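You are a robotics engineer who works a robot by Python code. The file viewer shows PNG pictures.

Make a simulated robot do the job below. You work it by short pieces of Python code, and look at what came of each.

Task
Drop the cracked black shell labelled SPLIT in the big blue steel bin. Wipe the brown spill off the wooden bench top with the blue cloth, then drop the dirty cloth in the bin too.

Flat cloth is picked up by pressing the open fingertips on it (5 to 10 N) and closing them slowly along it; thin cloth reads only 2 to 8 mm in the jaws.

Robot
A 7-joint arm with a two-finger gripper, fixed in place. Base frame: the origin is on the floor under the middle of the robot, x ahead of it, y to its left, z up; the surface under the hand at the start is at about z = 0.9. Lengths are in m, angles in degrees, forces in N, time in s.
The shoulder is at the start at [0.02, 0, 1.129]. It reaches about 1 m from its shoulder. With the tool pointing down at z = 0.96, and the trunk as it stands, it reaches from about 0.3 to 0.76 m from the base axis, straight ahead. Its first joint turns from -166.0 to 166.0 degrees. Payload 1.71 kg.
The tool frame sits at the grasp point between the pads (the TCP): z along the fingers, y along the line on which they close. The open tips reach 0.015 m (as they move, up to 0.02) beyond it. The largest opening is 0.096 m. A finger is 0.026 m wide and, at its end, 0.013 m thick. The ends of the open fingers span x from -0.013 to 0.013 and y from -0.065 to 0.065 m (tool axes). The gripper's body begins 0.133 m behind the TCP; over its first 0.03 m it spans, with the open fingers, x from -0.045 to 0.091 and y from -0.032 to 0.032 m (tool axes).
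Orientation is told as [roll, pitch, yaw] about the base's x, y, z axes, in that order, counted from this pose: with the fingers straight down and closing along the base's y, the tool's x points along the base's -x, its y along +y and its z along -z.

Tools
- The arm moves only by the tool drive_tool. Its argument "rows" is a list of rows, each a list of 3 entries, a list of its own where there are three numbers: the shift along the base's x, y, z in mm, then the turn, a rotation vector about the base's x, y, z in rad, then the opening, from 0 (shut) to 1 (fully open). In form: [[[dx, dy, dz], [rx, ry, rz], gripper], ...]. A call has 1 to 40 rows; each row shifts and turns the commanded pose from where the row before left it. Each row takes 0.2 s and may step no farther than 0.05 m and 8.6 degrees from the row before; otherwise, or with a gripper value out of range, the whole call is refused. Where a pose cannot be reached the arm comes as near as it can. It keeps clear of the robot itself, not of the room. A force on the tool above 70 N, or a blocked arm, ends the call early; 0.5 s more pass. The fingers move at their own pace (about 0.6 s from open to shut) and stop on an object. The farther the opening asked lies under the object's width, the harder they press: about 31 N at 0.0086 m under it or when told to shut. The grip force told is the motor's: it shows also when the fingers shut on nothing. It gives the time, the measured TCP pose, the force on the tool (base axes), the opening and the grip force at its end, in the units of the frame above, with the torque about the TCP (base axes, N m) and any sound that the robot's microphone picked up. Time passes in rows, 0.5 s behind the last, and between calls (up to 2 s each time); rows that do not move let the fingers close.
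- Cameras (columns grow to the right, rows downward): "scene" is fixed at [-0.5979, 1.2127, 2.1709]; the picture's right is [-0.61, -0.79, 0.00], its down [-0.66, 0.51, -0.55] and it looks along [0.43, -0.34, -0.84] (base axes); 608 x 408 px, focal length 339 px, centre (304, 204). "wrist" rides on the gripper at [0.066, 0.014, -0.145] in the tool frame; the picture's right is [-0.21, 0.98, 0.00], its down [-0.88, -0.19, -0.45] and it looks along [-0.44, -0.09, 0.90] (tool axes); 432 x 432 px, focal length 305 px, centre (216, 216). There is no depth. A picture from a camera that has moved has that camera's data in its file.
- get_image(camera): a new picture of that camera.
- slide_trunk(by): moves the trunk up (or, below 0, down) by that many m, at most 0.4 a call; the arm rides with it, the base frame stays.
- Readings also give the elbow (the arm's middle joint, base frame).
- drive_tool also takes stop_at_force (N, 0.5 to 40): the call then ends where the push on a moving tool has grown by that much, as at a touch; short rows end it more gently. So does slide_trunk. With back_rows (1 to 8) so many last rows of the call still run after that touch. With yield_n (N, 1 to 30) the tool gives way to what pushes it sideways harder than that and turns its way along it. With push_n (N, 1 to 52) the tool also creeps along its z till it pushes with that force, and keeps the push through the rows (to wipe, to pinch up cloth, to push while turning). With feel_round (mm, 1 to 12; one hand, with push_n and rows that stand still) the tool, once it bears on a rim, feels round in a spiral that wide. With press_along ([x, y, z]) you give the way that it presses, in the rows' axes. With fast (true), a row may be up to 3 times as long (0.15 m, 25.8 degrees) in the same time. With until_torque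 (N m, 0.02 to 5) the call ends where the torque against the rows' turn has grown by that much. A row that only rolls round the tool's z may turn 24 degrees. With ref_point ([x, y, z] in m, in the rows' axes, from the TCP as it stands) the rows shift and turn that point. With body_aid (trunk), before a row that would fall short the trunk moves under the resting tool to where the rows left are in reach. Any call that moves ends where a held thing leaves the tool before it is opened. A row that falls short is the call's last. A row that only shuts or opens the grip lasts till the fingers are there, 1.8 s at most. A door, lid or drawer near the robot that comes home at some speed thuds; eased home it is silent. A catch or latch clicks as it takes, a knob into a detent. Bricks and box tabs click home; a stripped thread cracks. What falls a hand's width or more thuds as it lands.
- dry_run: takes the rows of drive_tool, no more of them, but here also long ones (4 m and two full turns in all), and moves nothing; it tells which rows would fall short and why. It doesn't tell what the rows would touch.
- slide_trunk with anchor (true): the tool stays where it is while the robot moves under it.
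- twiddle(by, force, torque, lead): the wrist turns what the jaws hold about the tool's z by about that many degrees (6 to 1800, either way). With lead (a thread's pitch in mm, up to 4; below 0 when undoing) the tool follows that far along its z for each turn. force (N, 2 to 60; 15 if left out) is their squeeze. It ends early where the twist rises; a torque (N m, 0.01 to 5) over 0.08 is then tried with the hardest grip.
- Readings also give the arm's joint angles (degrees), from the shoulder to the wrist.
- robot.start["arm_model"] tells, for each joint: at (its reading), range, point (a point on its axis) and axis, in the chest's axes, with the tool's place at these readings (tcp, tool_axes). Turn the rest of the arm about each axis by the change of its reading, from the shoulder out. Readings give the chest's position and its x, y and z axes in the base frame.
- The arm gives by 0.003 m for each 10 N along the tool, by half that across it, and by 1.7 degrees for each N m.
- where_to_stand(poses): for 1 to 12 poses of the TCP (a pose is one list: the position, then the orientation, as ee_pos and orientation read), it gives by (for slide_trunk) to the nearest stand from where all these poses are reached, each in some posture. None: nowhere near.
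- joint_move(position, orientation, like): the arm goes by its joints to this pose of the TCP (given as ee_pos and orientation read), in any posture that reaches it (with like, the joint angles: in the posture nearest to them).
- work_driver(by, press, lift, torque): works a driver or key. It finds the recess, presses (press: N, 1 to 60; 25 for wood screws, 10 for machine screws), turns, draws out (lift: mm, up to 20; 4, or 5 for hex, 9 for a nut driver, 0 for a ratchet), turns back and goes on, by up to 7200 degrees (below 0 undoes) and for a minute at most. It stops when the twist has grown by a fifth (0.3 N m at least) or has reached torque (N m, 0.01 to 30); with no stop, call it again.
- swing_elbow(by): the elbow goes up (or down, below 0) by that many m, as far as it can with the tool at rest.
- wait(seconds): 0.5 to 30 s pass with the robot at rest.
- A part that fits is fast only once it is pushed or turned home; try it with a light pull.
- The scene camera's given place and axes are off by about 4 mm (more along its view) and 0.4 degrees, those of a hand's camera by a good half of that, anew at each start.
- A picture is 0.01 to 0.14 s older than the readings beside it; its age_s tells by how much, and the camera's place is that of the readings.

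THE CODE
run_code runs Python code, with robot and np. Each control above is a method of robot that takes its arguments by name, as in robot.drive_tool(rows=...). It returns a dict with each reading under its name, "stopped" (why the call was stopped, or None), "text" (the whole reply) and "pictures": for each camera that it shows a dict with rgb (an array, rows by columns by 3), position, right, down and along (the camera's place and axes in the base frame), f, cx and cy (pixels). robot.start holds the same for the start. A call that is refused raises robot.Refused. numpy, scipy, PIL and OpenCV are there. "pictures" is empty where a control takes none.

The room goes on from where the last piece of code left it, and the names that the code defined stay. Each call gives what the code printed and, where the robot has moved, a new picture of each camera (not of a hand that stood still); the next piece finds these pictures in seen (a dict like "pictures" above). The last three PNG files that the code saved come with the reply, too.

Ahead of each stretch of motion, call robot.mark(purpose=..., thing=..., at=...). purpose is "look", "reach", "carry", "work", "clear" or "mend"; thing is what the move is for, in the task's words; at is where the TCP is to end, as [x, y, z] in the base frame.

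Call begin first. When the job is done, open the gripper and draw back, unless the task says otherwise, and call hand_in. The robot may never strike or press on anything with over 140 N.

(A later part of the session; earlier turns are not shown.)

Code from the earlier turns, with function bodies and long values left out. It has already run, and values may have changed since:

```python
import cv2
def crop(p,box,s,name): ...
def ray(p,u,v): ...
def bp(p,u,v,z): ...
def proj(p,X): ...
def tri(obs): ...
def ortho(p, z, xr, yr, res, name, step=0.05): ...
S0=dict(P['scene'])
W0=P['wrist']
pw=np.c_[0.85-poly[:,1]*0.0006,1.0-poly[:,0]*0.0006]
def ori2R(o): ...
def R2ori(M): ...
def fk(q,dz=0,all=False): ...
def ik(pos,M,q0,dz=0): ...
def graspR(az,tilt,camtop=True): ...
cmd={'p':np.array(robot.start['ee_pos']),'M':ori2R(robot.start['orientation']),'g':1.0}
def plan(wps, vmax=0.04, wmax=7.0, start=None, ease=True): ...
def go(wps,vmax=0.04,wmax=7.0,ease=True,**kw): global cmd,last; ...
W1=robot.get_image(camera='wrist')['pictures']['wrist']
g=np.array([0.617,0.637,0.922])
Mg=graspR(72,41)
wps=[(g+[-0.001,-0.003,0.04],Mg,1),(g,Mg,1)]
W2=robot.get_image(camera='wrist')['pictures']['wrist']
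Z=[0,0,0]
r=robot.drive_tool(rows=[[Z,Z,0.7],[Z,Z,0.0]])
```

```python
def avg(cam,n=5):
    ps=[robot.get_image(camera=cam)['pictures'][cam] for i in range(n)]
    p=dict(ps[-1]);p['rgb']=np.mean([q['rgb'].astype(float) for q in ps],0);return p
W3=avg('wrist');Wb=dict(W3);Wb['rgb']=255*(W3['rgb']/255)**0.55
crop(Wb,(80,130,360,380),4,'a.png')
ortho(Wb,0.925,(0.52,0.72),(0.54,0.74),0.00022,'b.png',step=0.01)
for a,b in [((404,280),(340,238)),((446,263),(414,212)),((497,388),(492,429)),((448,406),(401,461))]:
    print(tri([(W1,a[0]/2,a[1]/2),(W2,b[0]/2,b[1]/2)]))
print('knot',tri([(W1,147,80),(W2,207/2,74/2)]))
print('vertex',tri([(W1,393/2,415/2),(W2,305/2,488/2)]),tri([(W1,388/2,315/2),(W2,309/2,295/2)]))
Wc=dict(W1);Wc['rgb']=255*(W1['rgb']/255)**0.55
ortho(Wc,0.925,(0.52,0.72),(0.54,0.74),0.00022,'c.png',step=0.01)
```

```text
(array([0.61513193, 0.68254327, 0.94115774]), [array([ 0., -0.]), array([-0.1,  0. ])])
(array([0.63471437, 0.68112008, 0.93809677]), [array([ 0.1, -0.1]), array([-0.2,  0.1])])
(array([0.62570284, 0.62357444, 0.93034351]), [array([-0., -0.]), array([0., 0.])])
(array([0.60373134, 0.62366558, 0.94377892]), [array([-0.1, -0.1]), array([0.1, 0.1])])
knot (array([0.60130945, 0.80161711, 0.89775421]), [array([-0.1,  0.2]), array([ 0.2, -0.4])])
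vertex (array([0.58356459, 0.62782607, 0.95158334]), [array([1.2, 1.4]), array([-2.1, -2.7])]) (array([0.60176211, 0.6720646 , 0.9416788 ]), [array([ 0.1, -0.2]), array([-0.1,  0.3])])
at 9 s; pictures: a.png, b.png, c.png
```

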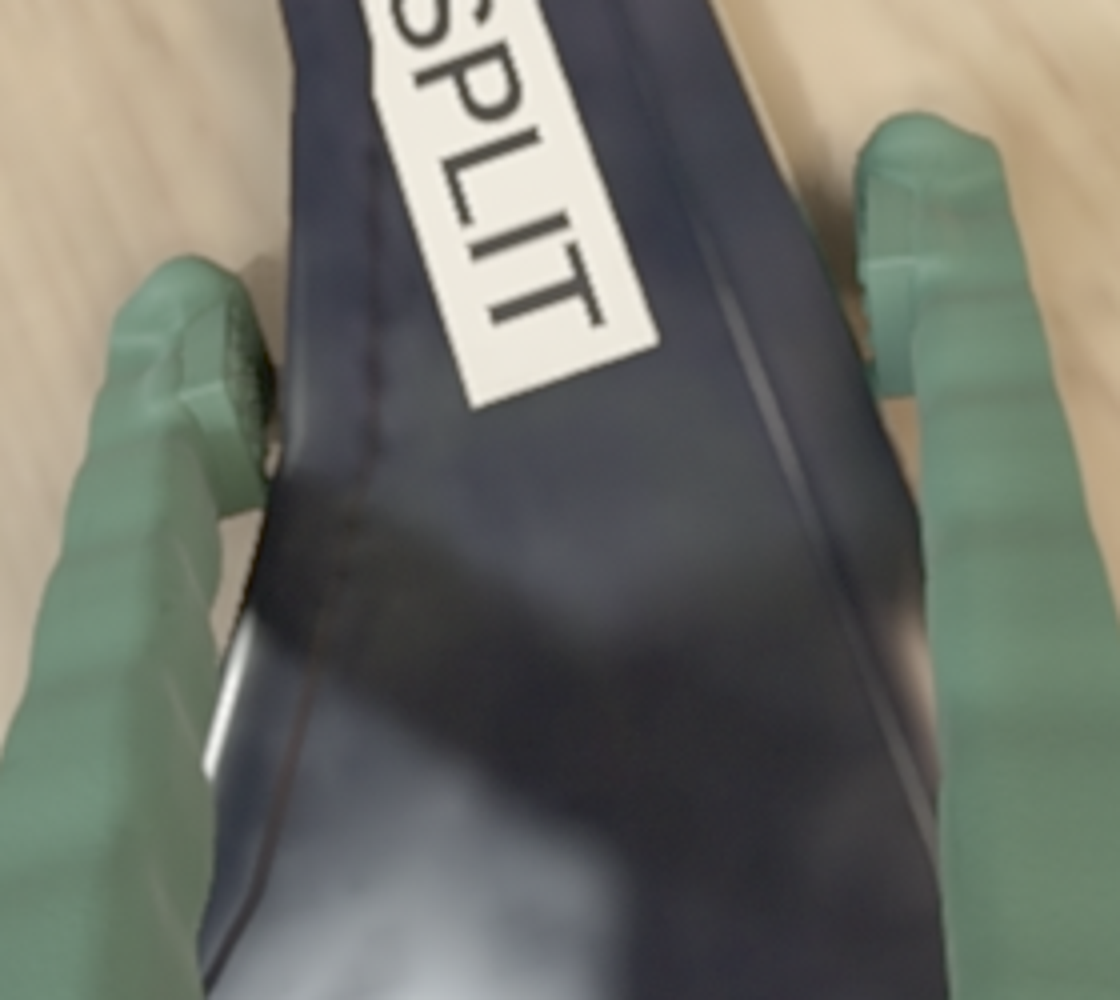

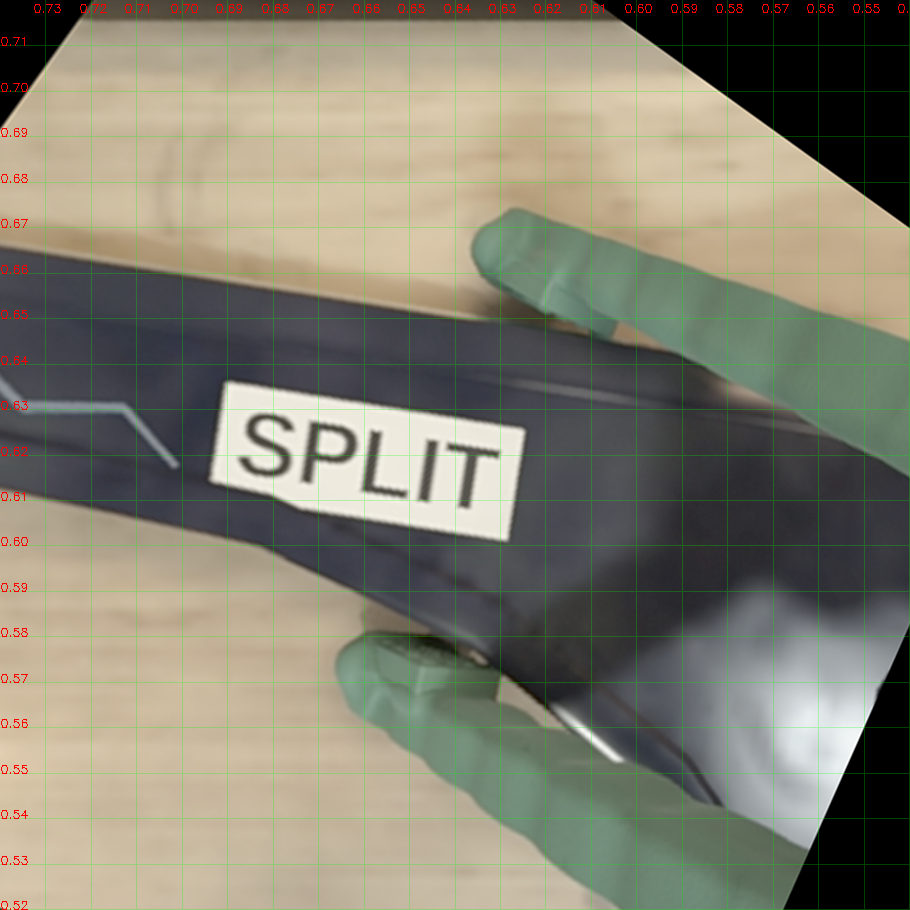

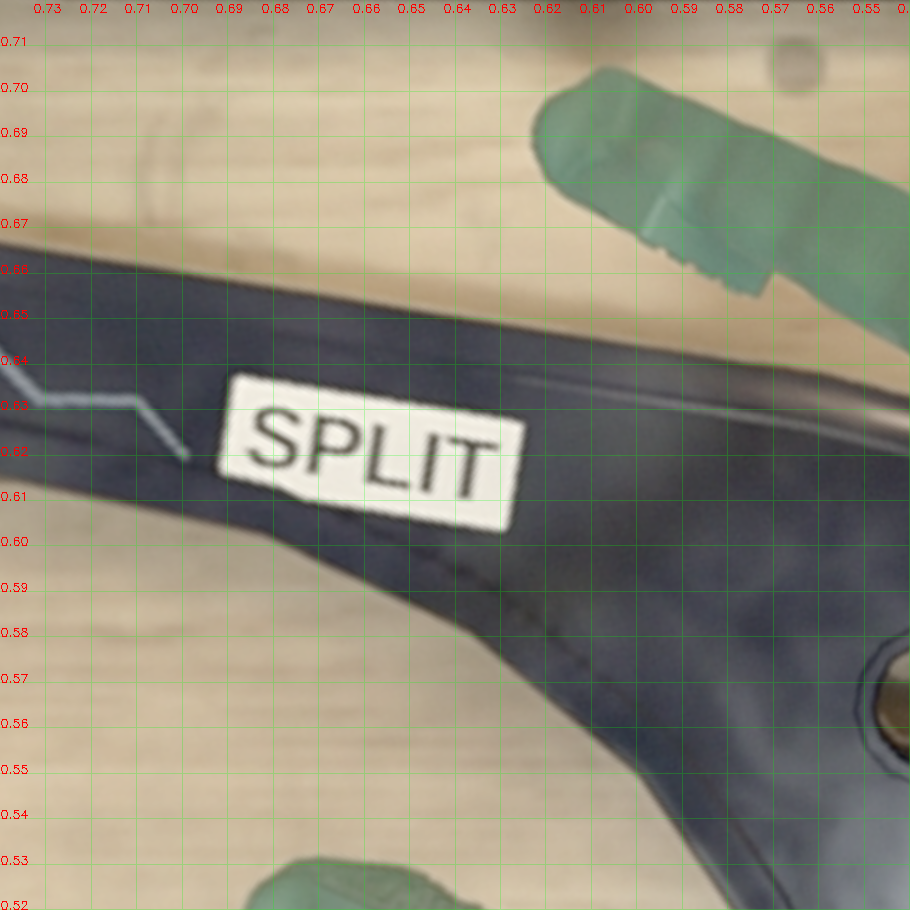

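```python
robot.mark(purpose='carry',thing='cracked black shell labelled SPLIT',at=[0.05,0.70,0.80])
go([(g+[-0.008,-0.004,0.055],Mg,0)],vmax=0.018)
W4=avg('wrist');S4=avg('scene')
crop(S4,(160,50,350,180),6,'a.png')
```

```text
clock: 10.8
ee_pos: [0.6073, 0.6332, 0.9763]
orientation: [-0.3, 40.9, -108.2]
wrist_force: [0.1, 0.1, -2.9]
wrist_torque: [0.01, -0.14, -0.01]
gripper_width: 0.0853
grasp_force: 30.7
joint angles: [-44.9, 62.7, -6.2, 51.1, 42.4, 35.4, 123.1]
elbow: [0.2941, 0.2609, 1.28]
joints allow a turn about the tool's z of: [50.0, -340.0]
trunk travel left (down, up): [-0.208, 0.177]
chest position: [0.0193, 0.0002, 1.1291]
chest axes: [[0.9999, 0.0001, -0.0169], [-0.0001, 1.0, -0.0003], [0.0169, 0.0003, 0.9999]]
at 11 s; pictures: scene, wrist, a.png
```

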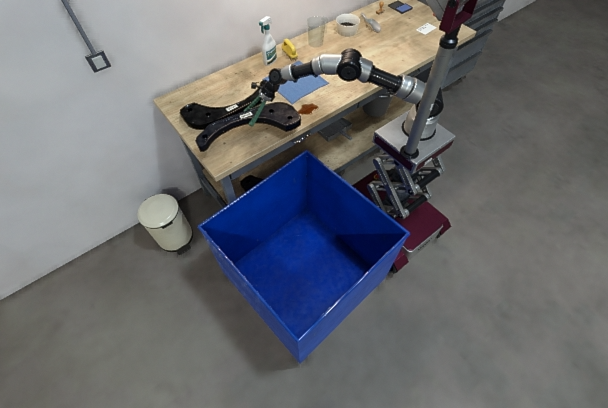

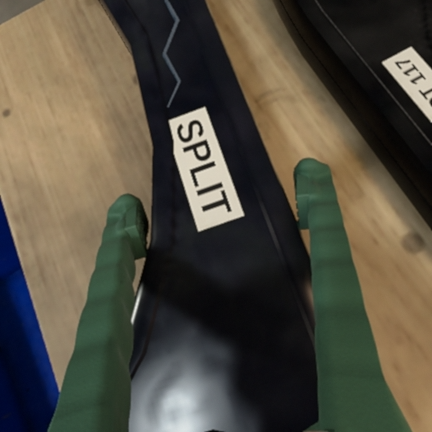

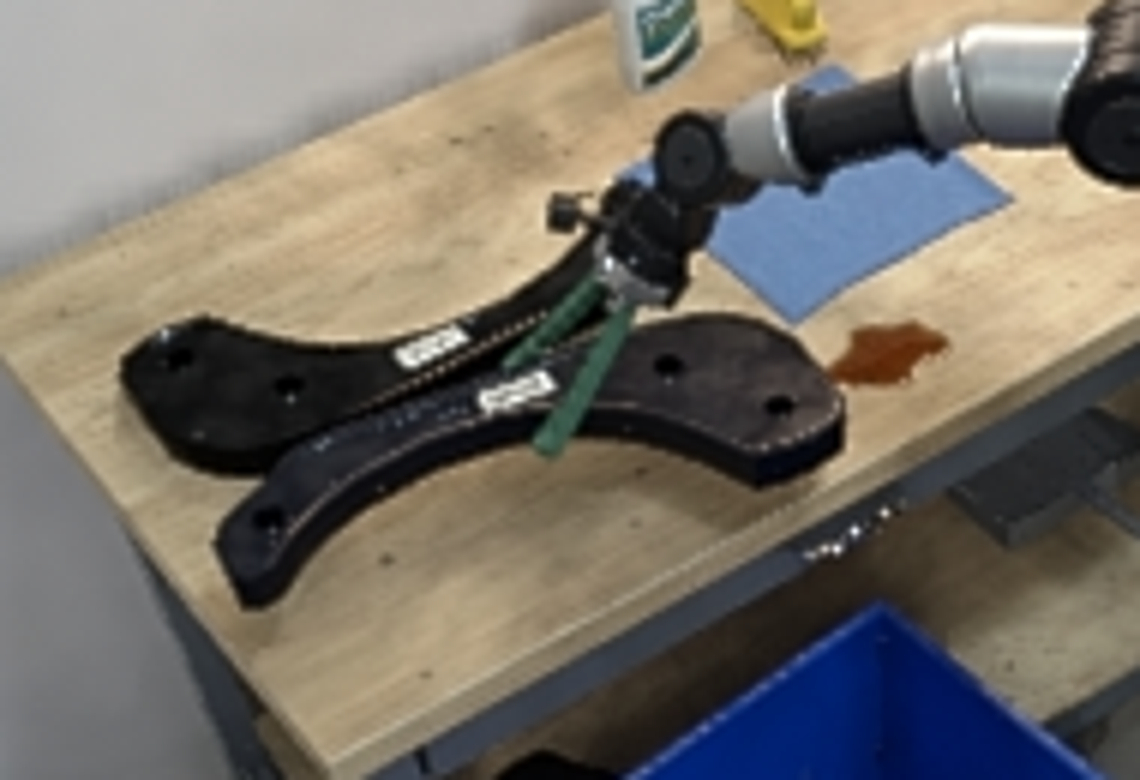

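```python
print('bin corner',tri([(S0,140+175/3,680/3),(W1,8/2,222/2)]))
for z in (0.68,0.72,0.76): print(z,bp(W1,4,111,z),bp(W1,0,115,z),bp(W0,288,67,z),bp(W0,330,71,z),bp(W0,400,51,z))
wps=[([0.47,0.66,1.01],graspR(79,41),0),([0.22,0.69,0.98],graspR(91,40),0),([0.12,0.70,0.84],graspR(95,38),0),([0.11,0.70,0.66],graspR(95,35),0)]
rows,_=plan(wps,vmax=0.04);print(len(rows),robot.dry_run(rows=rows)['text'])
Ms=ori2R([0.1,40.6,-108.1]);loc=(np.c_[pw+[0.005,0.002],np.full(len(pw),0.9)]-[0.6151,0.6364,0.9208])@Ms
q=np.array(last['joint angles'])
for p,M,_ in wps:
    X=loc@M.T+p;q,e=ik(np.array(p),M,q);print(np.round(X.min(0),3),np.round(X.max(0),3),np.round(q),np.round(fk(q,all=True)[2][[3,5]],2).tolist())
```

```text
bin corner (array([0.34827298, 1.10281356, 0.70703075]), [array([5.2, 1.4]), array([  0.5, -13.4])])
0.68 [0.32242303 1.10499609 0.68      ] [0.31162429 1.10136538 0.68      ] [0.42653133 0.37555945 0.68      ] [0.44884308 0.4501438  0.68      ] [0.44175504 0.57370526 0.68      ]
0.72 [0.34439017 1.06076045 0.72      ] [0.33446107 1.05742212 0.72      ] [0.42453545 0.36730184 0.72      ] [0.44540284 0.43705795 0.72      ] [0.43877365 0.5526206  0.72      ]
0.76 [0.36635731 1.01652481 0.76      ] [0.35729785 1.01347886 0.76      ] [0.42253957 0.35904423 0.76      ] [0.44196261 0.42397209 0.76      ] [0.43579226 0.53153594 0.76      ]
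21 every row is in reach
[0.3   0.441 0.988] [0.502 0.956 0.991] [-51.  49.   0.  74.  43.  25. 117.] [[0.25, 0.26, 1.36], [0.44, 0.49, 1.2]]
[0.063 0.445 0.956] [0.264 0.969 0.962] [-62.  43.  13.  95.  44.   7. 115.] [[0.18, 0.27, 1.4], [0.22, 0.52, 1.18]]
[-0.055  0.448  0.807] [0.174 0.97  0.83 ] [-64.  59.  24.  95.  37. -10. 116.] [[0.19, 0.33, 1.3], [0.13, 0.54, 1.04]]
[-0.065  0.448  0.612] [0.164 0.968 0.663] [-65.  82.  26.  80.  30. -15. 115.] [[0.2, 0.37, 1.15], [0.12, 0.55, 0.87]]
at 11 s; pictures: scene, wrist
```

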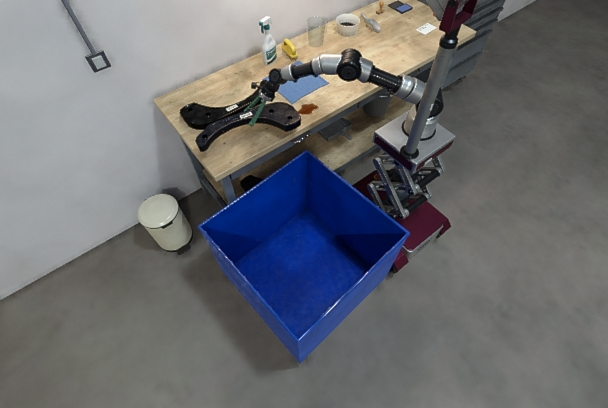

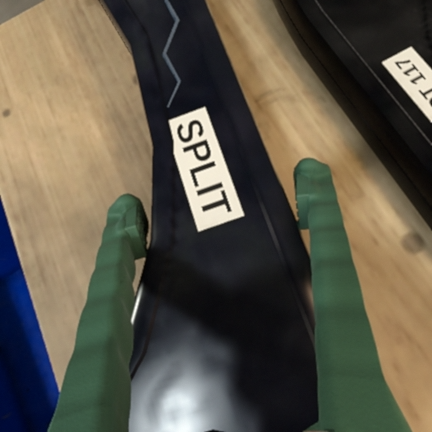

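```python
wps=[([0.47,0.66,1.01],graspR(79,41),0),([0.22,0.70,0.98],graspR(91,40),0),([0.12,0.712,0.84],graspR(95,39),0),([0.11,0.712,0.68],graspR(95,38),0)]
robot.mark(purpose='carry',thing='cracked black shell labelled SPLIT',at=[0.11,0.712,0.68])
go(wps,vmax=0.04)
crop(avg('scene'),(140,0,500,380),3,'a.png')
```

```text
clock: 15.5
ee_pos: [0.1082, 0.7105, 0.6795]
orientation: [0.0, 37.8, -85.1]
wrist_force: [0.8, 0.9, -2.6]
wrist_torque: [0.08, -0.11, 0.02]
gripper_width: 0.0853
grasp_force: 31.0
joint angles: [-60.3, 82.9, 32.8, 81.5, 32.8, -19.0, 105.8]
elbow: [0.2023, 0.3609, 1.1466]
joints allow a turn about the tool's z of: [130.0, -190.0]
trunk travel left (down, up): [-0.208, 0.177]
chest position: [0.0192, 0.0007, 1.129]
chest axes: [[0.9999, 0.0, -0.0164], [0.0, 1.0, -0.0002], [0.0164, 0.0002, 0.9999]]
at 15 s; pictures: scene, wrist, a.png
```

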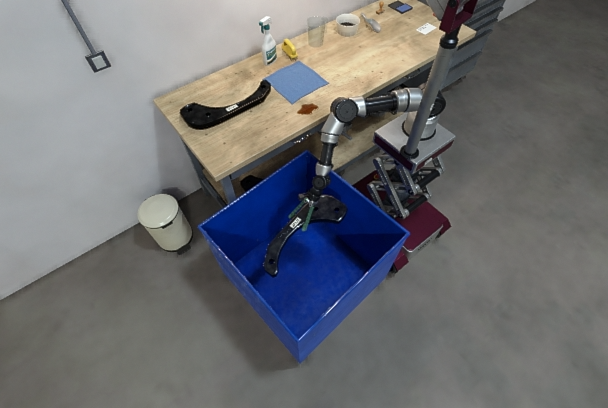

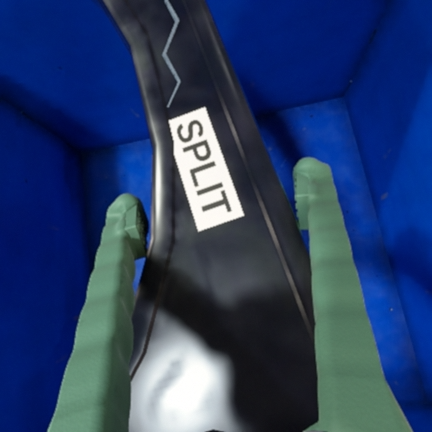

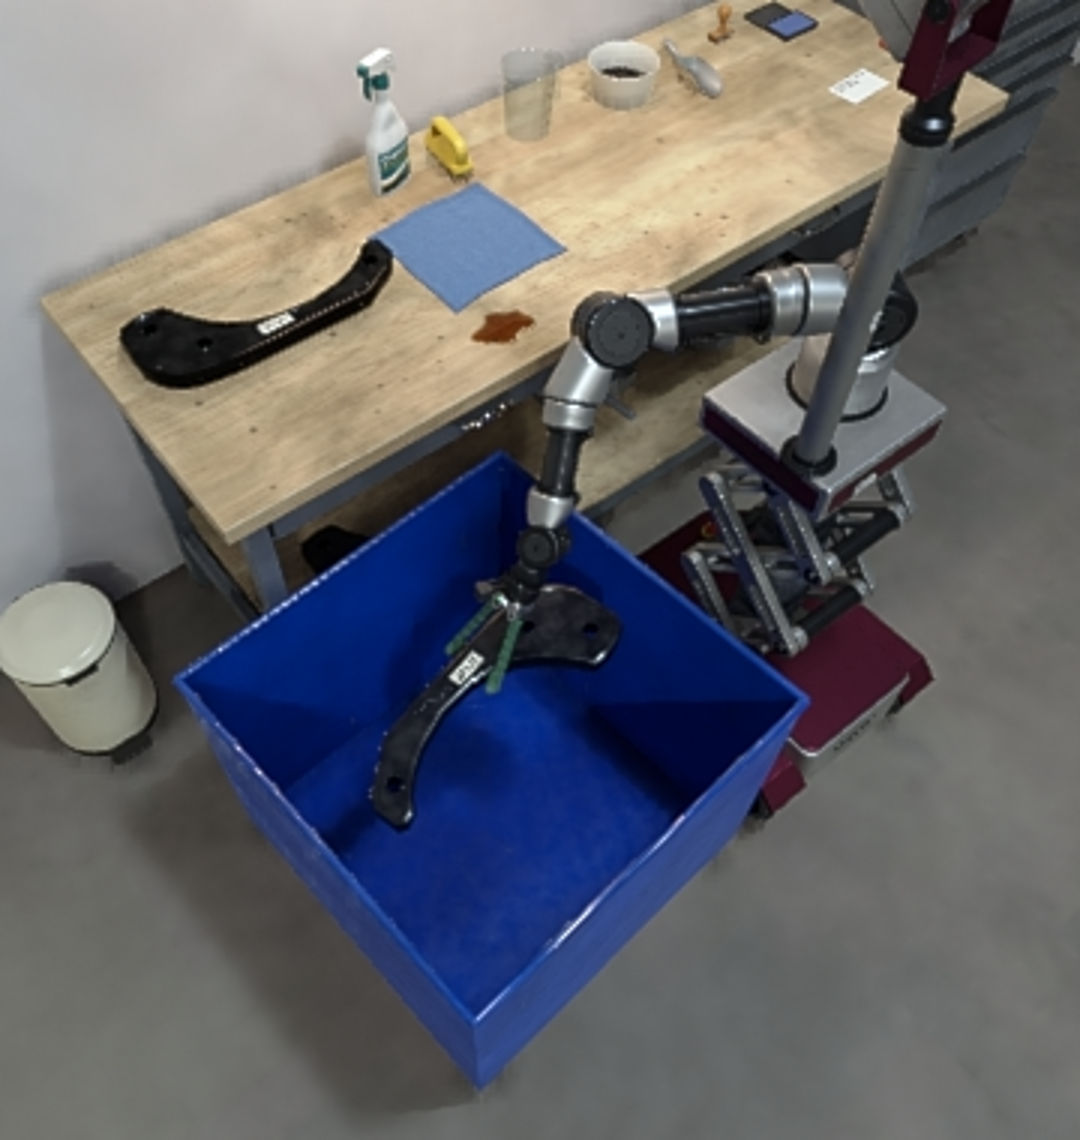

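```python
robot.mark(purpose='clear',thing='cracked black shell labelled SPLIT',at=[0.11,0.712,0.68])
last=robot.drive_tool(rows=[[Z,Z,1.0],[Z,Z,1.0]]);print(last['text']);cmd['g']=1
S5=avg('scene',8)
ortho(S5,0.9,(0.40,1.0),(0.0,0.6),0.0006,'a.png')
```

```text
clock: 16.2
ee_pos: [0.1087, 0.7107, 0.6798]
orientation: [-0.1, 37.8, -85.3]
wrist_force: [-0.6, 0.6, -0.2]
mean force: [-0.07, -0.11, -0.93]
wrist_torque: [0.02, -0.02, 0.0]
gripper_width: 0.0959
grasp_force: 0.1
joint angles: [-60.3, 82.9, 32.8, 81.5, 32.8, -18.9, 105.8]
elbow: [0.2022, 0.362, 1.1455]
joints allow a turn about the tool's z of: [130.0, -190.0]
trunk travel left (down, up): [-0.208, 0.177]
chest position: [0.0193, 0.0007, 1.129]
chest axes: [[0.9999, 0.0, -0.0165], [0.0, 1.0, -0.0001], [0.0165, 0.0001, 0.9999]]
heard: thud
at 16 s; pictures: scene, wrist, a.png
```

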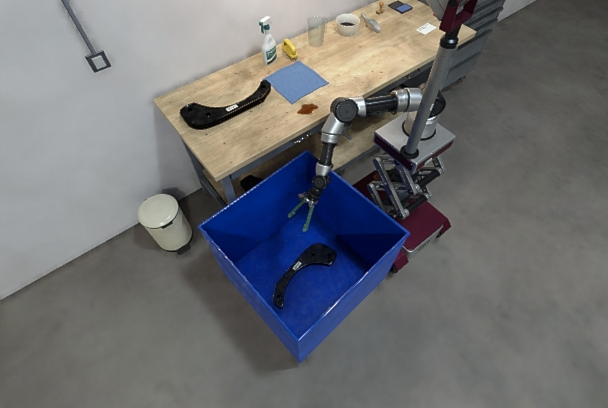

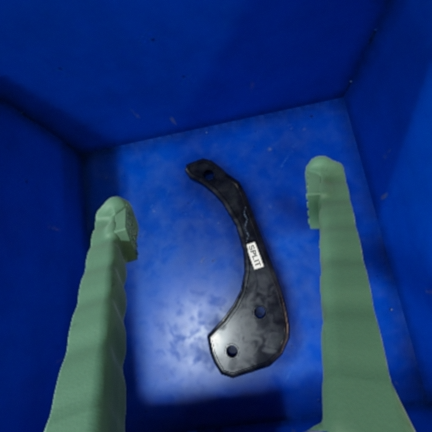

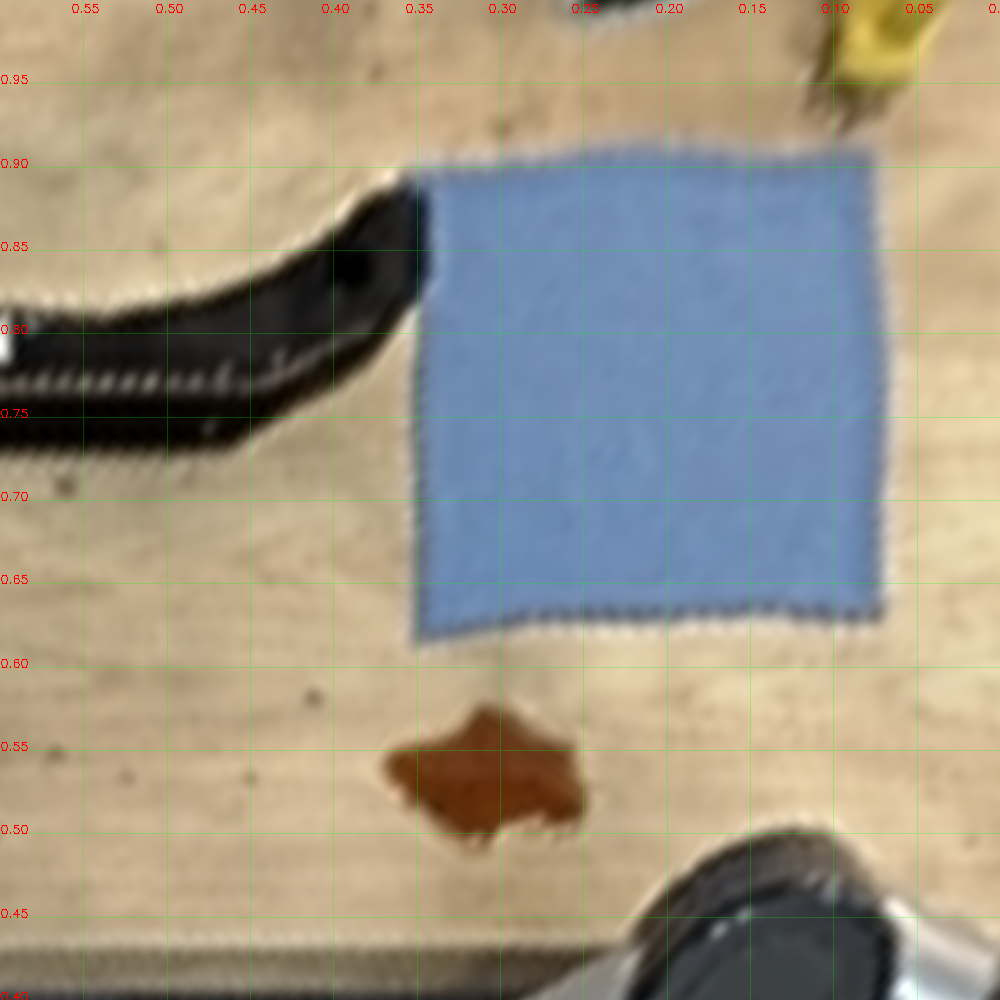

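```python
for x in (0.70,0.715,0.73,0.745):
    for lean in (0,6):
        print(x,lean,robot.where_to_stand(poses=[[x,0.213,0.915,0,-lean,0]])['by'])
c=np.array([0.715,0.213,0.935]);Mc=ori2R([0,0,0])
wps=[([0.16,0.66,0.90],ori2R([0,28,-75]),1),([0.36,0.54,1.04],ori2R([0,14,-48]),1),([0.63,0.28,1.03],ori2R([0,0,-8]),1),(c+[0,0,0.03],Mc,1),(c,Mc,1)]
rows,_=plan(wps,vmax=0.046);print(len(rows),robot.dry_run(rows=rows+[[[0,0,-25],Z,1]])['text'])
```

```text
0.7 0 None
0.7 6 0.0
0.715 0 None
0.715 6 0.0
0.73 0 None
0.73 6 None
0.745 0 None
0.745 6 None
28 every row is in reach
at 16 s; pictures: scene, wrist
```

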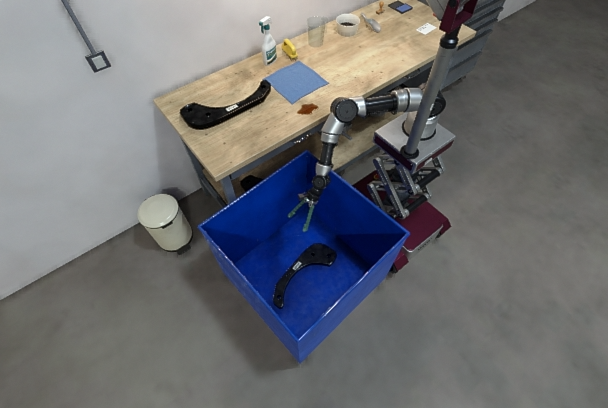

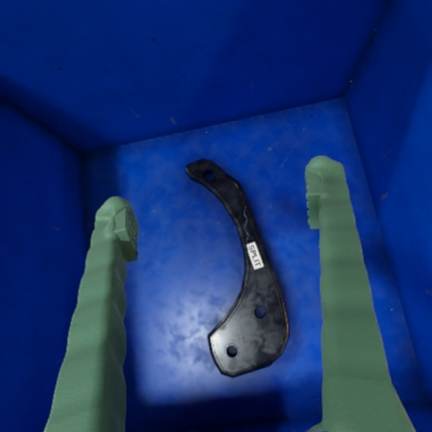

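```python
c=np.array([0.718,0.213,0.935]);Mc=ori2R([0,-6,0])
wps=[([0.16,0.66,0.90],ori2R([0,28,-75]),1),([0.36,0.54,1.04],ori2R([0,12,-48]),1),([0.63,0.28,1.03],ori2R([0,-4,-8]),1),(c+[-0.003,0.003,0.03],Mc,1),(c,Mc,1)]
rows,_=plan(wps,vmax=0.046);t=robot.dry_run(rows=rows+[[[0,0,-25],Z,1]])['text'];print(t)
if t.startswith('every'):
    robot.mark(purpose='reach',thing='blue cloth',at=[0.718,0.213,0.916])
    go(wps,vmax=0.046)
    W5=avg('wrist',2)
    if not last['stopped']:
        last=robot.drive_tool(rows=[[[0,0,-4],Z,1]]*3+[[[0,0,-2],Z,1]]*8,stop_at_force=4);print(last['text'])
```

```text
every row is in reach
clock: 22.1
ee_pos: [0.7176, 0.2124, 0.9342]
orientation: [-0.2, -5.8, -0.1]
wrist_force: [-0.2, -0.9, -0.7]
wrist_torque: [-0.01, 0.0, 0.0]
gripper_width: 0.0959
grasp_force: 0.0
joint angles: [-19.4, 58.3, -3.1, 56.4, 0.5, 58.9, 17.7]
elbow: [0.3618, 0.119, 1.3067]
joints allow a turn about the tool's z of: [170.0, -210.0]
trunk travel left (down, up): [-0.208, 0.177]
chest position: [0.019, -0.0001, 1.1292]
chest axes: [[0.9999, 0.0, -0.0167], [0.0, 1.0, 0.0], [0.0167, 0.0, 0.9999]]
clock: 24.2
ee_pos: [0.7181, 0.2128, 0.9173]
orientation: [0.0, -5.9, -0.1]
wrist_force: [-0.1, 0.1, 2.2]
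wrist_torque: [0.04, 0.03, 0.01]
gripper_width: 0.0959
grasp_force: 0.0
joint angles: [-19.4, 59.4, -3.1, 57.1, 0.5, 57.1, 17.8]
elbow: [0.366, 0.1234, 1.3025]
joints allow a turn about the tool's z of: [170.0, -210.0]
trunk travel left (down, up): [-0.208, 0.177]
chest position: [0.019, -0.0001, 1.1292]
chest axes: [[0.9999, 0.0, -0.0167], [0.0, 1.0, 0.0], [0.0167, 0.0, 0.9999]]
stopped in row 8: the force on the tool changed by as much as was asked; the commanded pose now lies on the row's line, as far along as the tool got
at 24 s; pictures: scene, wrist
```

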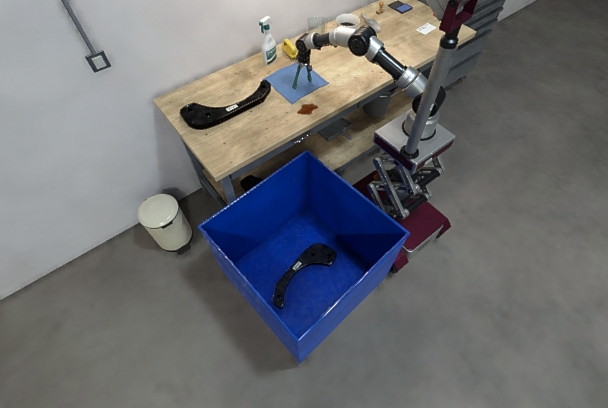

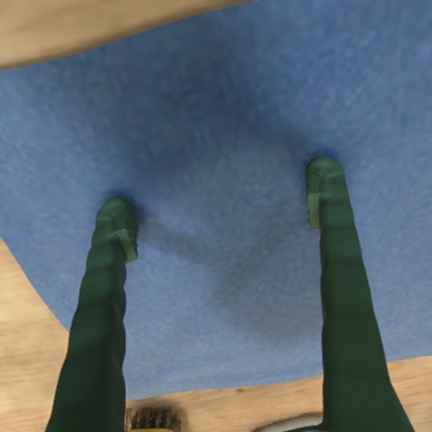

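```python
robot.mark(purpose='reach',thing='blue cloth',at=[0.718,0.213,0.918])
rows=[[Z,Z,1.0]]*2+[[Z,Z,float(x)] for x in np.linspace(1,0,15)[1:]]+[[Z,Z,0.0]]
last=robot.drive_tool(rows=rows,push_n=7);print(last['text'])
crop(avg('scene'),(230,30,370,140),7,'a.png')
```

```text
clock: 27.9
ee_pos: [0.7168, 0.2117, 0.9234]
orientation: [0.2, -6.0, 0.0]
wrist_force: [1.0, -0.1, 8.0]
mean force: [0.14, 0.07, 7.79]
wrist_torque: [-0.02, -0.01, -0.05]
gripper_width: 0.0075
grasp_force: 27.8
joint angles: [-19.2, 59.0, -2.8, 57.2, 0.7, 57.2, 17.6]
elbow: [0.3656, 0.1191, 1.3057]
joints allow a turn about the tool's z of: [170.0, -210.0]
trunk travel left (down, up): [-0.208, 0.177]
chest position: [0.0185, -0.0003, 1.1292]
chest axes: [[0.9999, 0.0, -0.0162], [0.0, 1.0, 0.0001], [0.0162, -0.0001, 0.9999]]
at 28 s; pictures: scene, wrist, a.png
```

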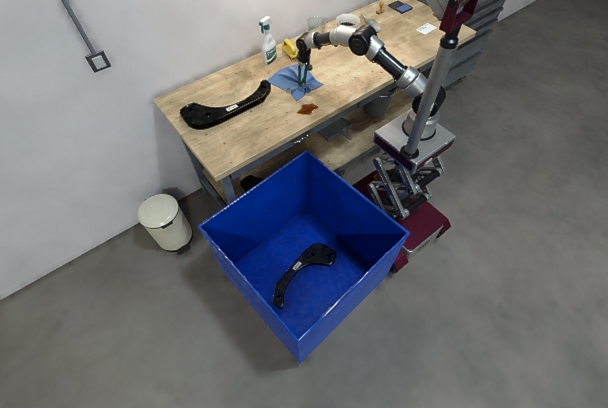

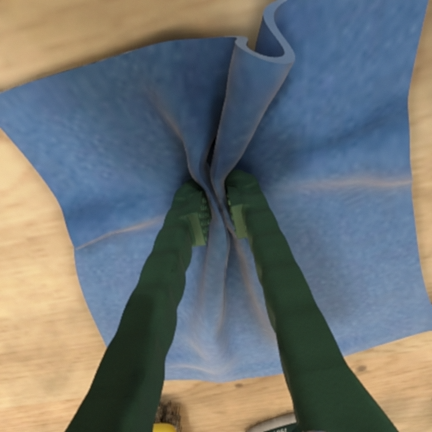

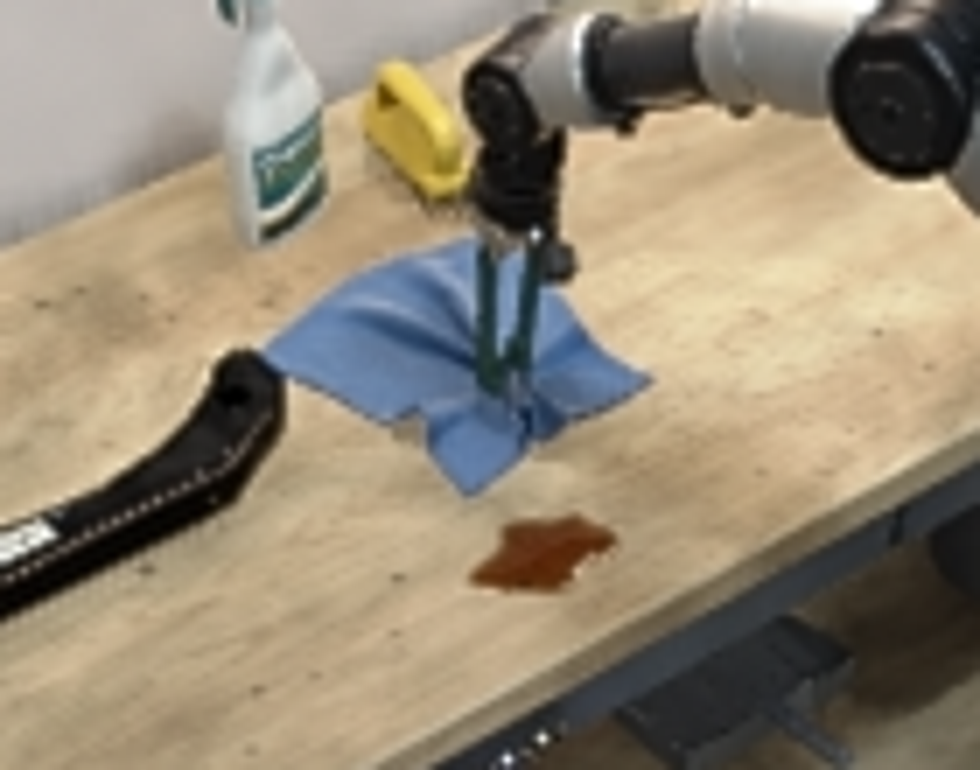

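```python
cmd={'p':np.array([0.7175,0.2125,0.9215]),'M':Mc,'g':0}
Mv=ori2R([0,0,0])
robot.mark(purpose='carry',thing='blue cloth',at=[0.578,0.235,0.925])
go([([0.69,0.212,0.965],ori2R([0,-5,0]),0),([0.61,0.222,0.965],ori2R([0,-1,0]),0),([0.578,0.235,0.929],Mv,0)],vmax=0.03)
crop(avg('scene'),(230,30,370,140),7,'a.png')
```

```text
clock: 30.1
ee_pos: [0.5769, 0.2338, 0.9283]
orientation: [0.0, 0.0, -0.1]
wrist_force: [-0.6, -0.3, 2.7]
wrist_torque: [0.04, 0.01, -0.08]
gripper_width: 0.0075
grasp_force: 27.7
joint angles: [-24.9, 44.4, -2.1, 87.3, 1.5, 47.4, 22.5]
elbow: [0.3019, 0.1269, 1.392]
joints allow a turn about the tool's z of: [190.0, -230.0]
trunk travel left (down, up): [-0.208, 0.177]
chest position: [0.0185, -0.0002, 1.1292]
chest axes: [[0.9999, 0.0, -0.0162], [0.0, 1.0, 0.0001], [0.0162, -0.0001, 0.9999]]
at 30 s; pictures: scene, wrist, a.png
```

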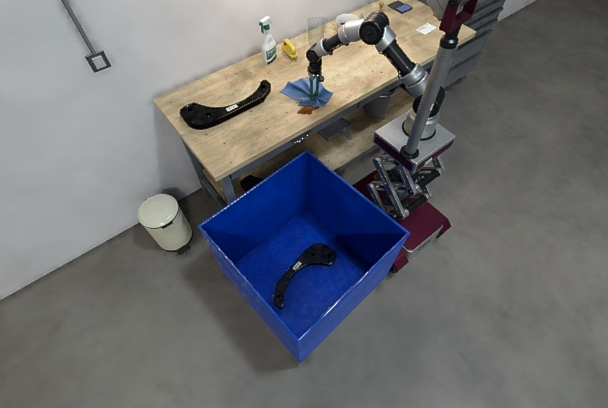

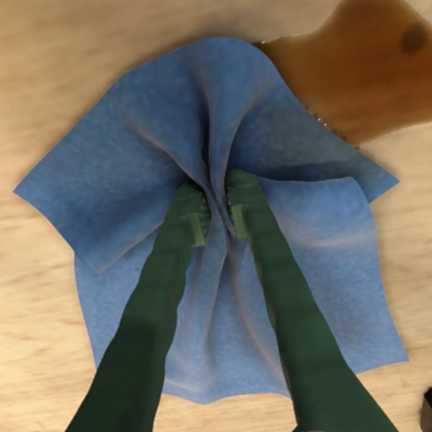

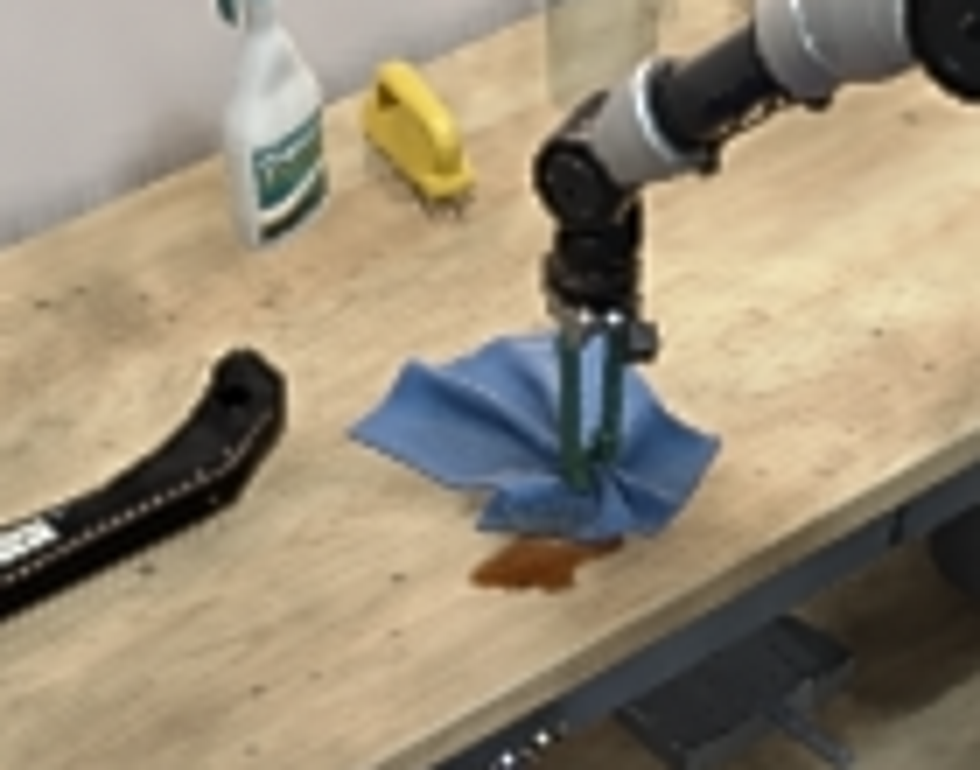

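```python
def poly_rows(pts,step=0.015,gr=0.0):
    rows=[]
    for a,b in zip(pts[:-1],pts[1:]):
        d=np.array(b)-np.array(a);n=max(1,int(round(np.linalg.norm(d)/step)))
        rows+=[[[float(d[0]/n*1000),float(d[1]/n*1000),0],Z,gr]]*n
    return rows
robot.mark(purpose='work',thing='brown spill',at=[0.572,0.235,0.924])
rows=[[Z,Z,0.0]]*2+poly_rows([(0.578,0.235),(0.52,0.24),(0.50,0.26),(0.50,0.375),(0.511,0.39),(0.524,0.385),(0.524,0.24)])
print(len(rows))
last=robot.drive_tool(rows=rows,push_n=8);print(last['text'])
crop(avg('scene'),(230,30,370,140),7,'a.png')
```

```text
28
clock: 36.2
ee_pos: [0.522, 0.2427, 0.9239]
orientation: [0.3, -0.3, -0.1]
wrist_force: [0.7, 2.9, 7.5]
wrist_torque: [0.08, -0.01, -0.04]
gripper_width: 0.0075
grasp_force: 27.5
joint angles: [-27.8, 39.5, -2.0, 98.6, 1.6, 40.8, 25.2]
elbow: [0.2702, 0.1348, 1.4137]
joints allow a turn about the tool's z of: [190.0, -240.0]
trunk travel left (down, up): [-0.208, 0.177]
chest position: [0.0185, 0.0001, 1.1292]
chest axes: [[0.9999, 0.0, -0.0162], [0.0, 1.0, -0.0002], [0.0162, 0.0002, 0.9999]]
at 36 s; pictures: scene, wrist, a.png
```

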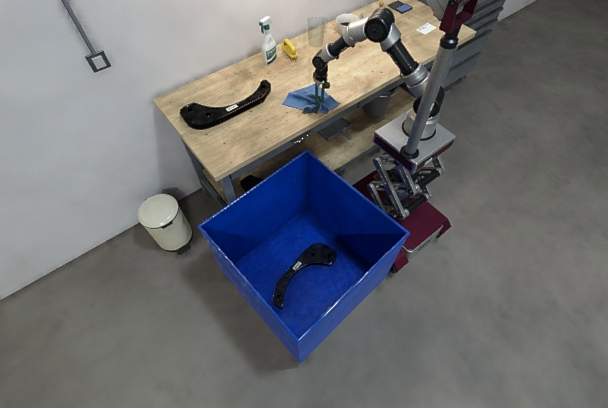

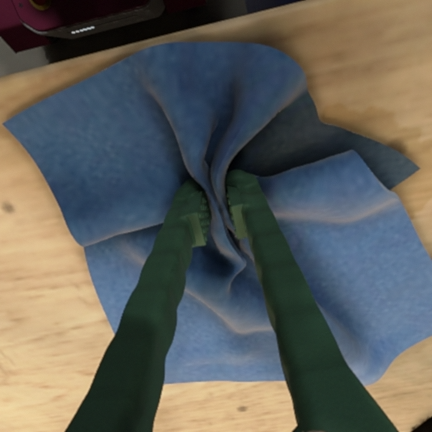

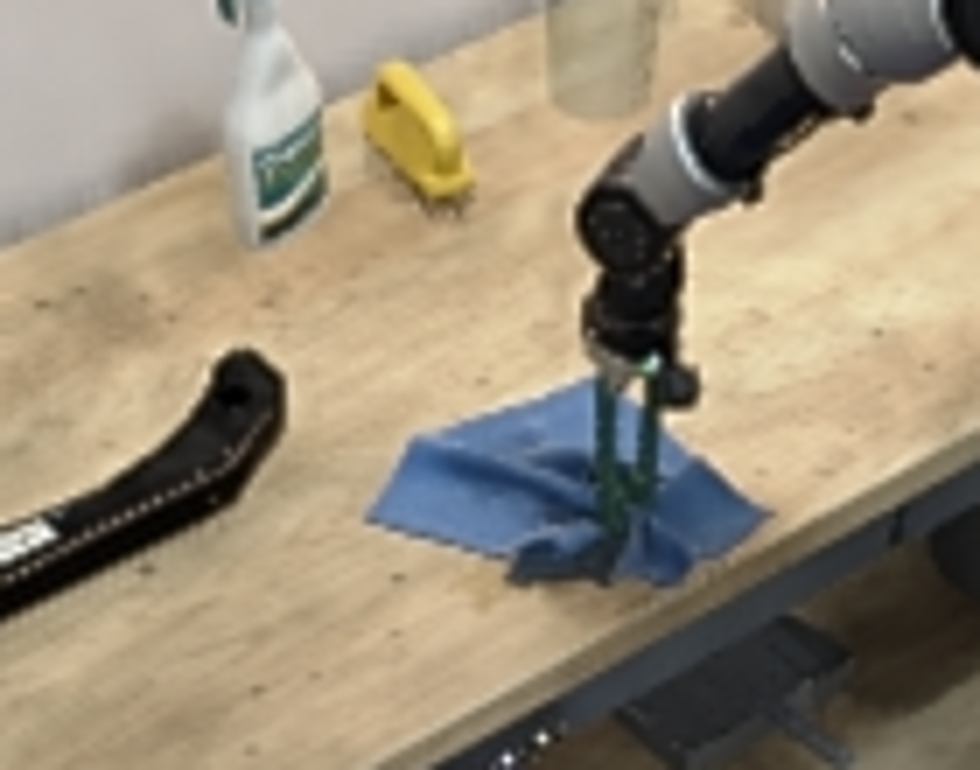

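```python
robot.mark(purpose='work',thing='brown spill',at=[0.570,0.225,0.924])
rows=poly_rows([(0.524,0.24),(0.546,0.245),(0.546,0.385),(0.558,0.396),(0.570,0.385),(0.570,0.225)])
print(len(rows))
last=robot.drive_tool(rows=rows,push_n=8);print(last['text'])
S6=avg('scene',10);W6=avg('wrist')
crop(S6,(230,30,370,140),7,'a.png')
ortho(S6,0.9,(0.40,0.80),(0.1,0.6),0.0005,'b.png')
ortho(W6,0.9,(0.40,0.80),(0.1,0.6),0.0005,'c.png')
```

```text
24
clock: 41.4
ee_pos: [0.5706, 0.227, 0.9243]
orientation: [0.3, -0.1, 0.0]
wrist_force: [-1.1, 2.7, 7.3]
wrist_torque: [0.09, 0.0, -0.06]
gripper_width: 0.0075
grasp_force: 28.0
joint angles: [-24.3, 43.5, -1.7, 90.0, 1.5, 45.4, 22.1]
elbow: [0.2982, 0.1244, 1.3955]
joints allow a turn about the tool's z of: [190.0, -230.0]
trunk travel left (down, up): [-0.208, 0.177]
chest position: [0.0186, -0.0003, 1.1292]
chest axes: [[0.9999, 0.0, -0.0163], [0.0, 1.0, 0.0002], [0.0163, -0.0002, 0.9999]]
at 42 s; pictures: scene, wrist, a.png, b.png, c.png
```

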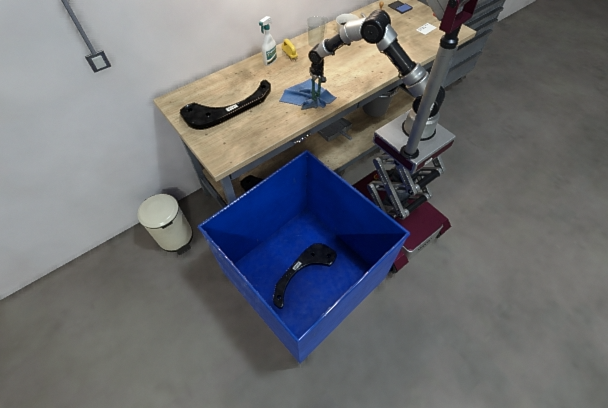

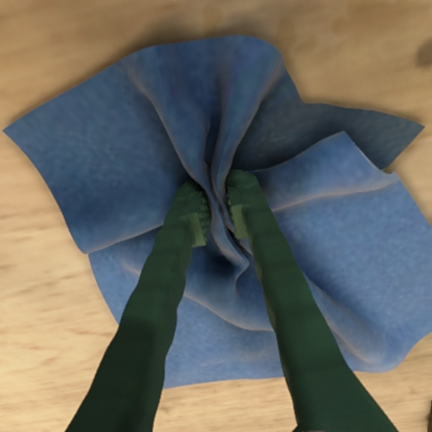

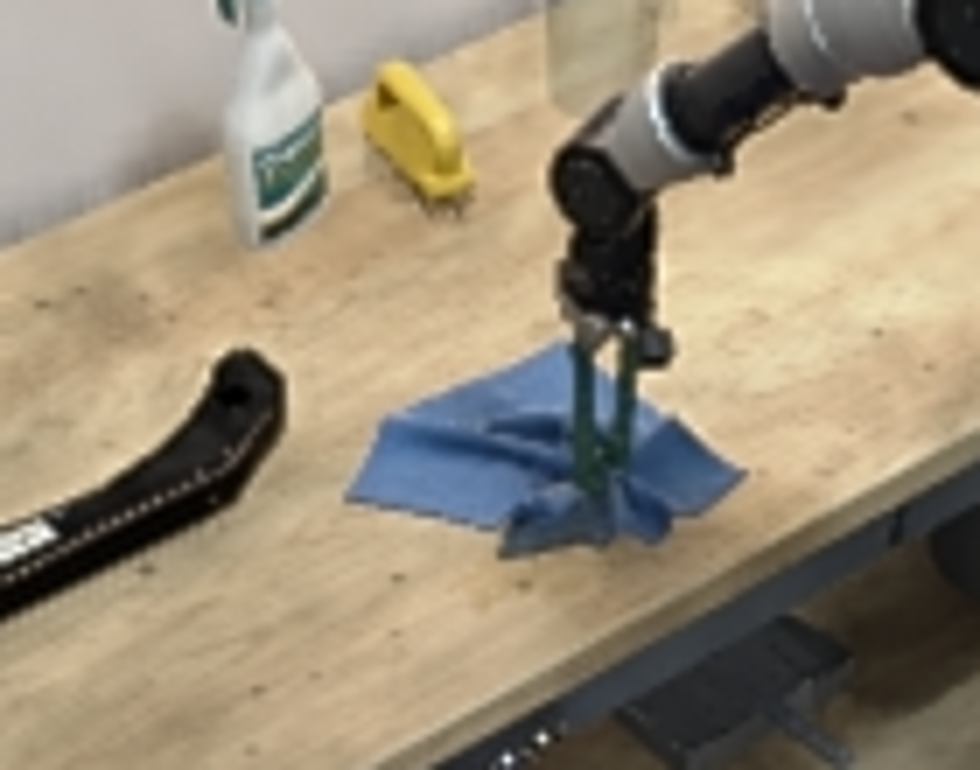

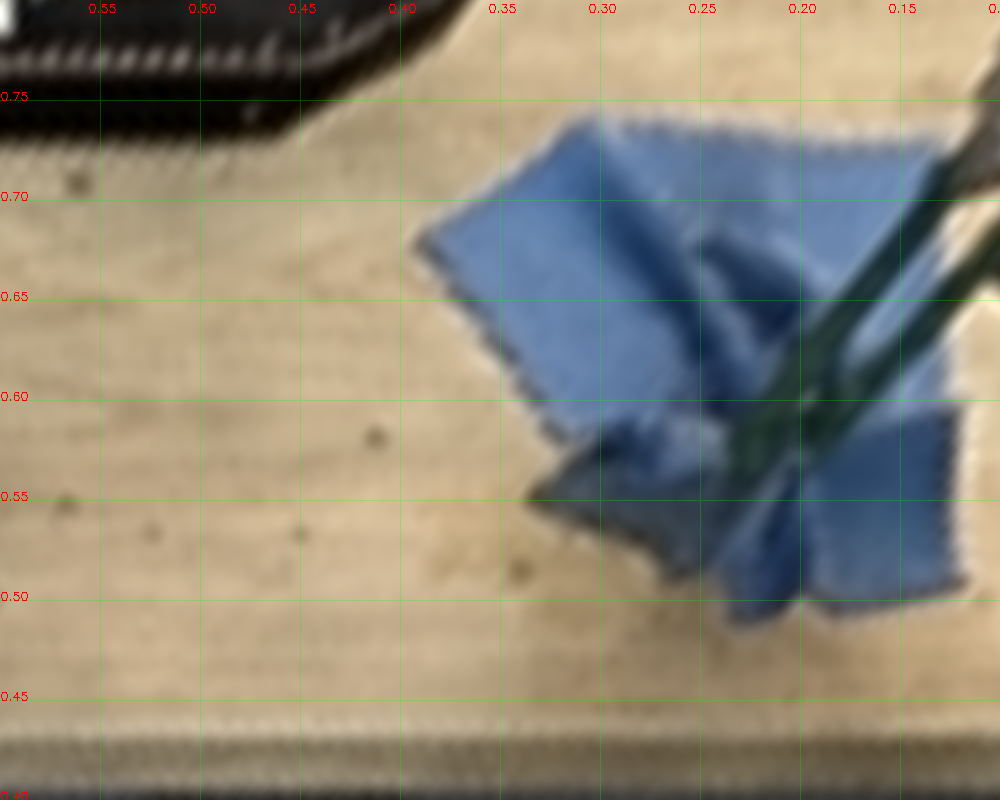

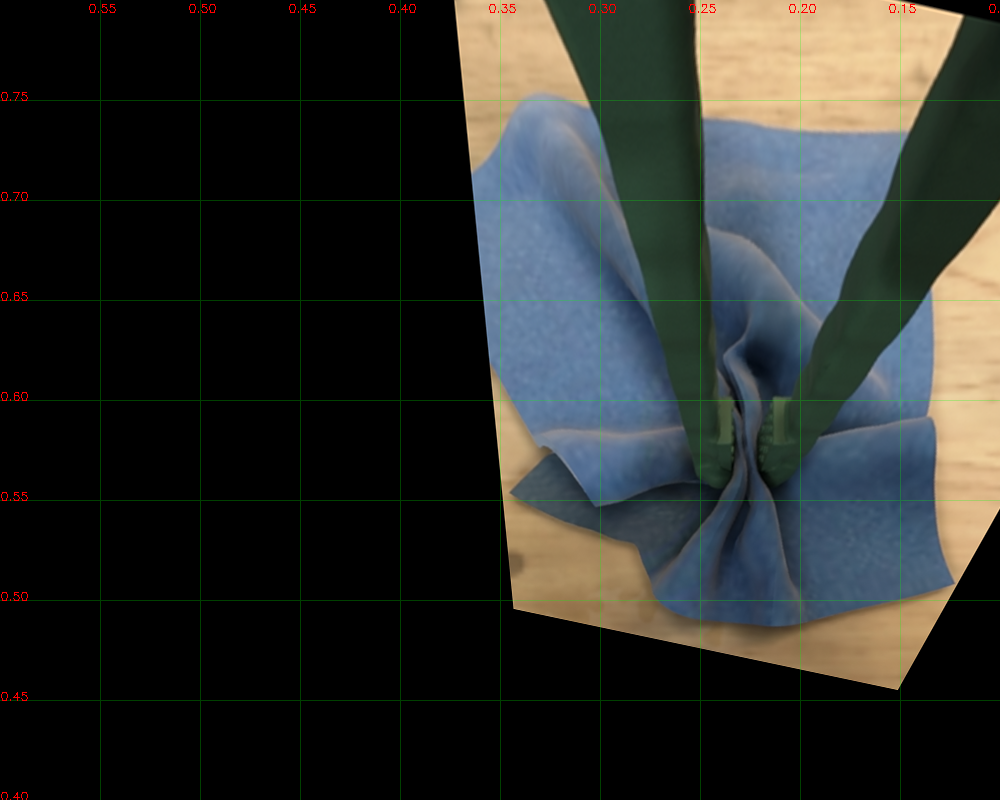

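```python
def chroma(p):
    a=p['rgb']+1;return np.log(a[...,2])-0.5*(np.log(a[...,0])+np.log(a[...,1]))
def diffmap(p,ref,name,gain=900):
    d=chroma(p)-(chroma(ref) if ref is not None else np.median(chroma(p)[115:135,260:290]))
    d=cv2.GaussianBlur(d,(0,0),0.6)
    q=dict(p);q['rgb']=np.repeat(np.clip(160+gain*d,0,255)[...,None],3,2);ortho(q,0.9,(0.40,0.80),(0.1,0.6),0.0005,name)
diffmap(S6,S5,'a.png');diffmap(S6,None,'b.png')
crop(W6,(180,0,432,180),4,'c.png')
```

```text
at 42 s; pictures: a.png, b.png, c.png
```

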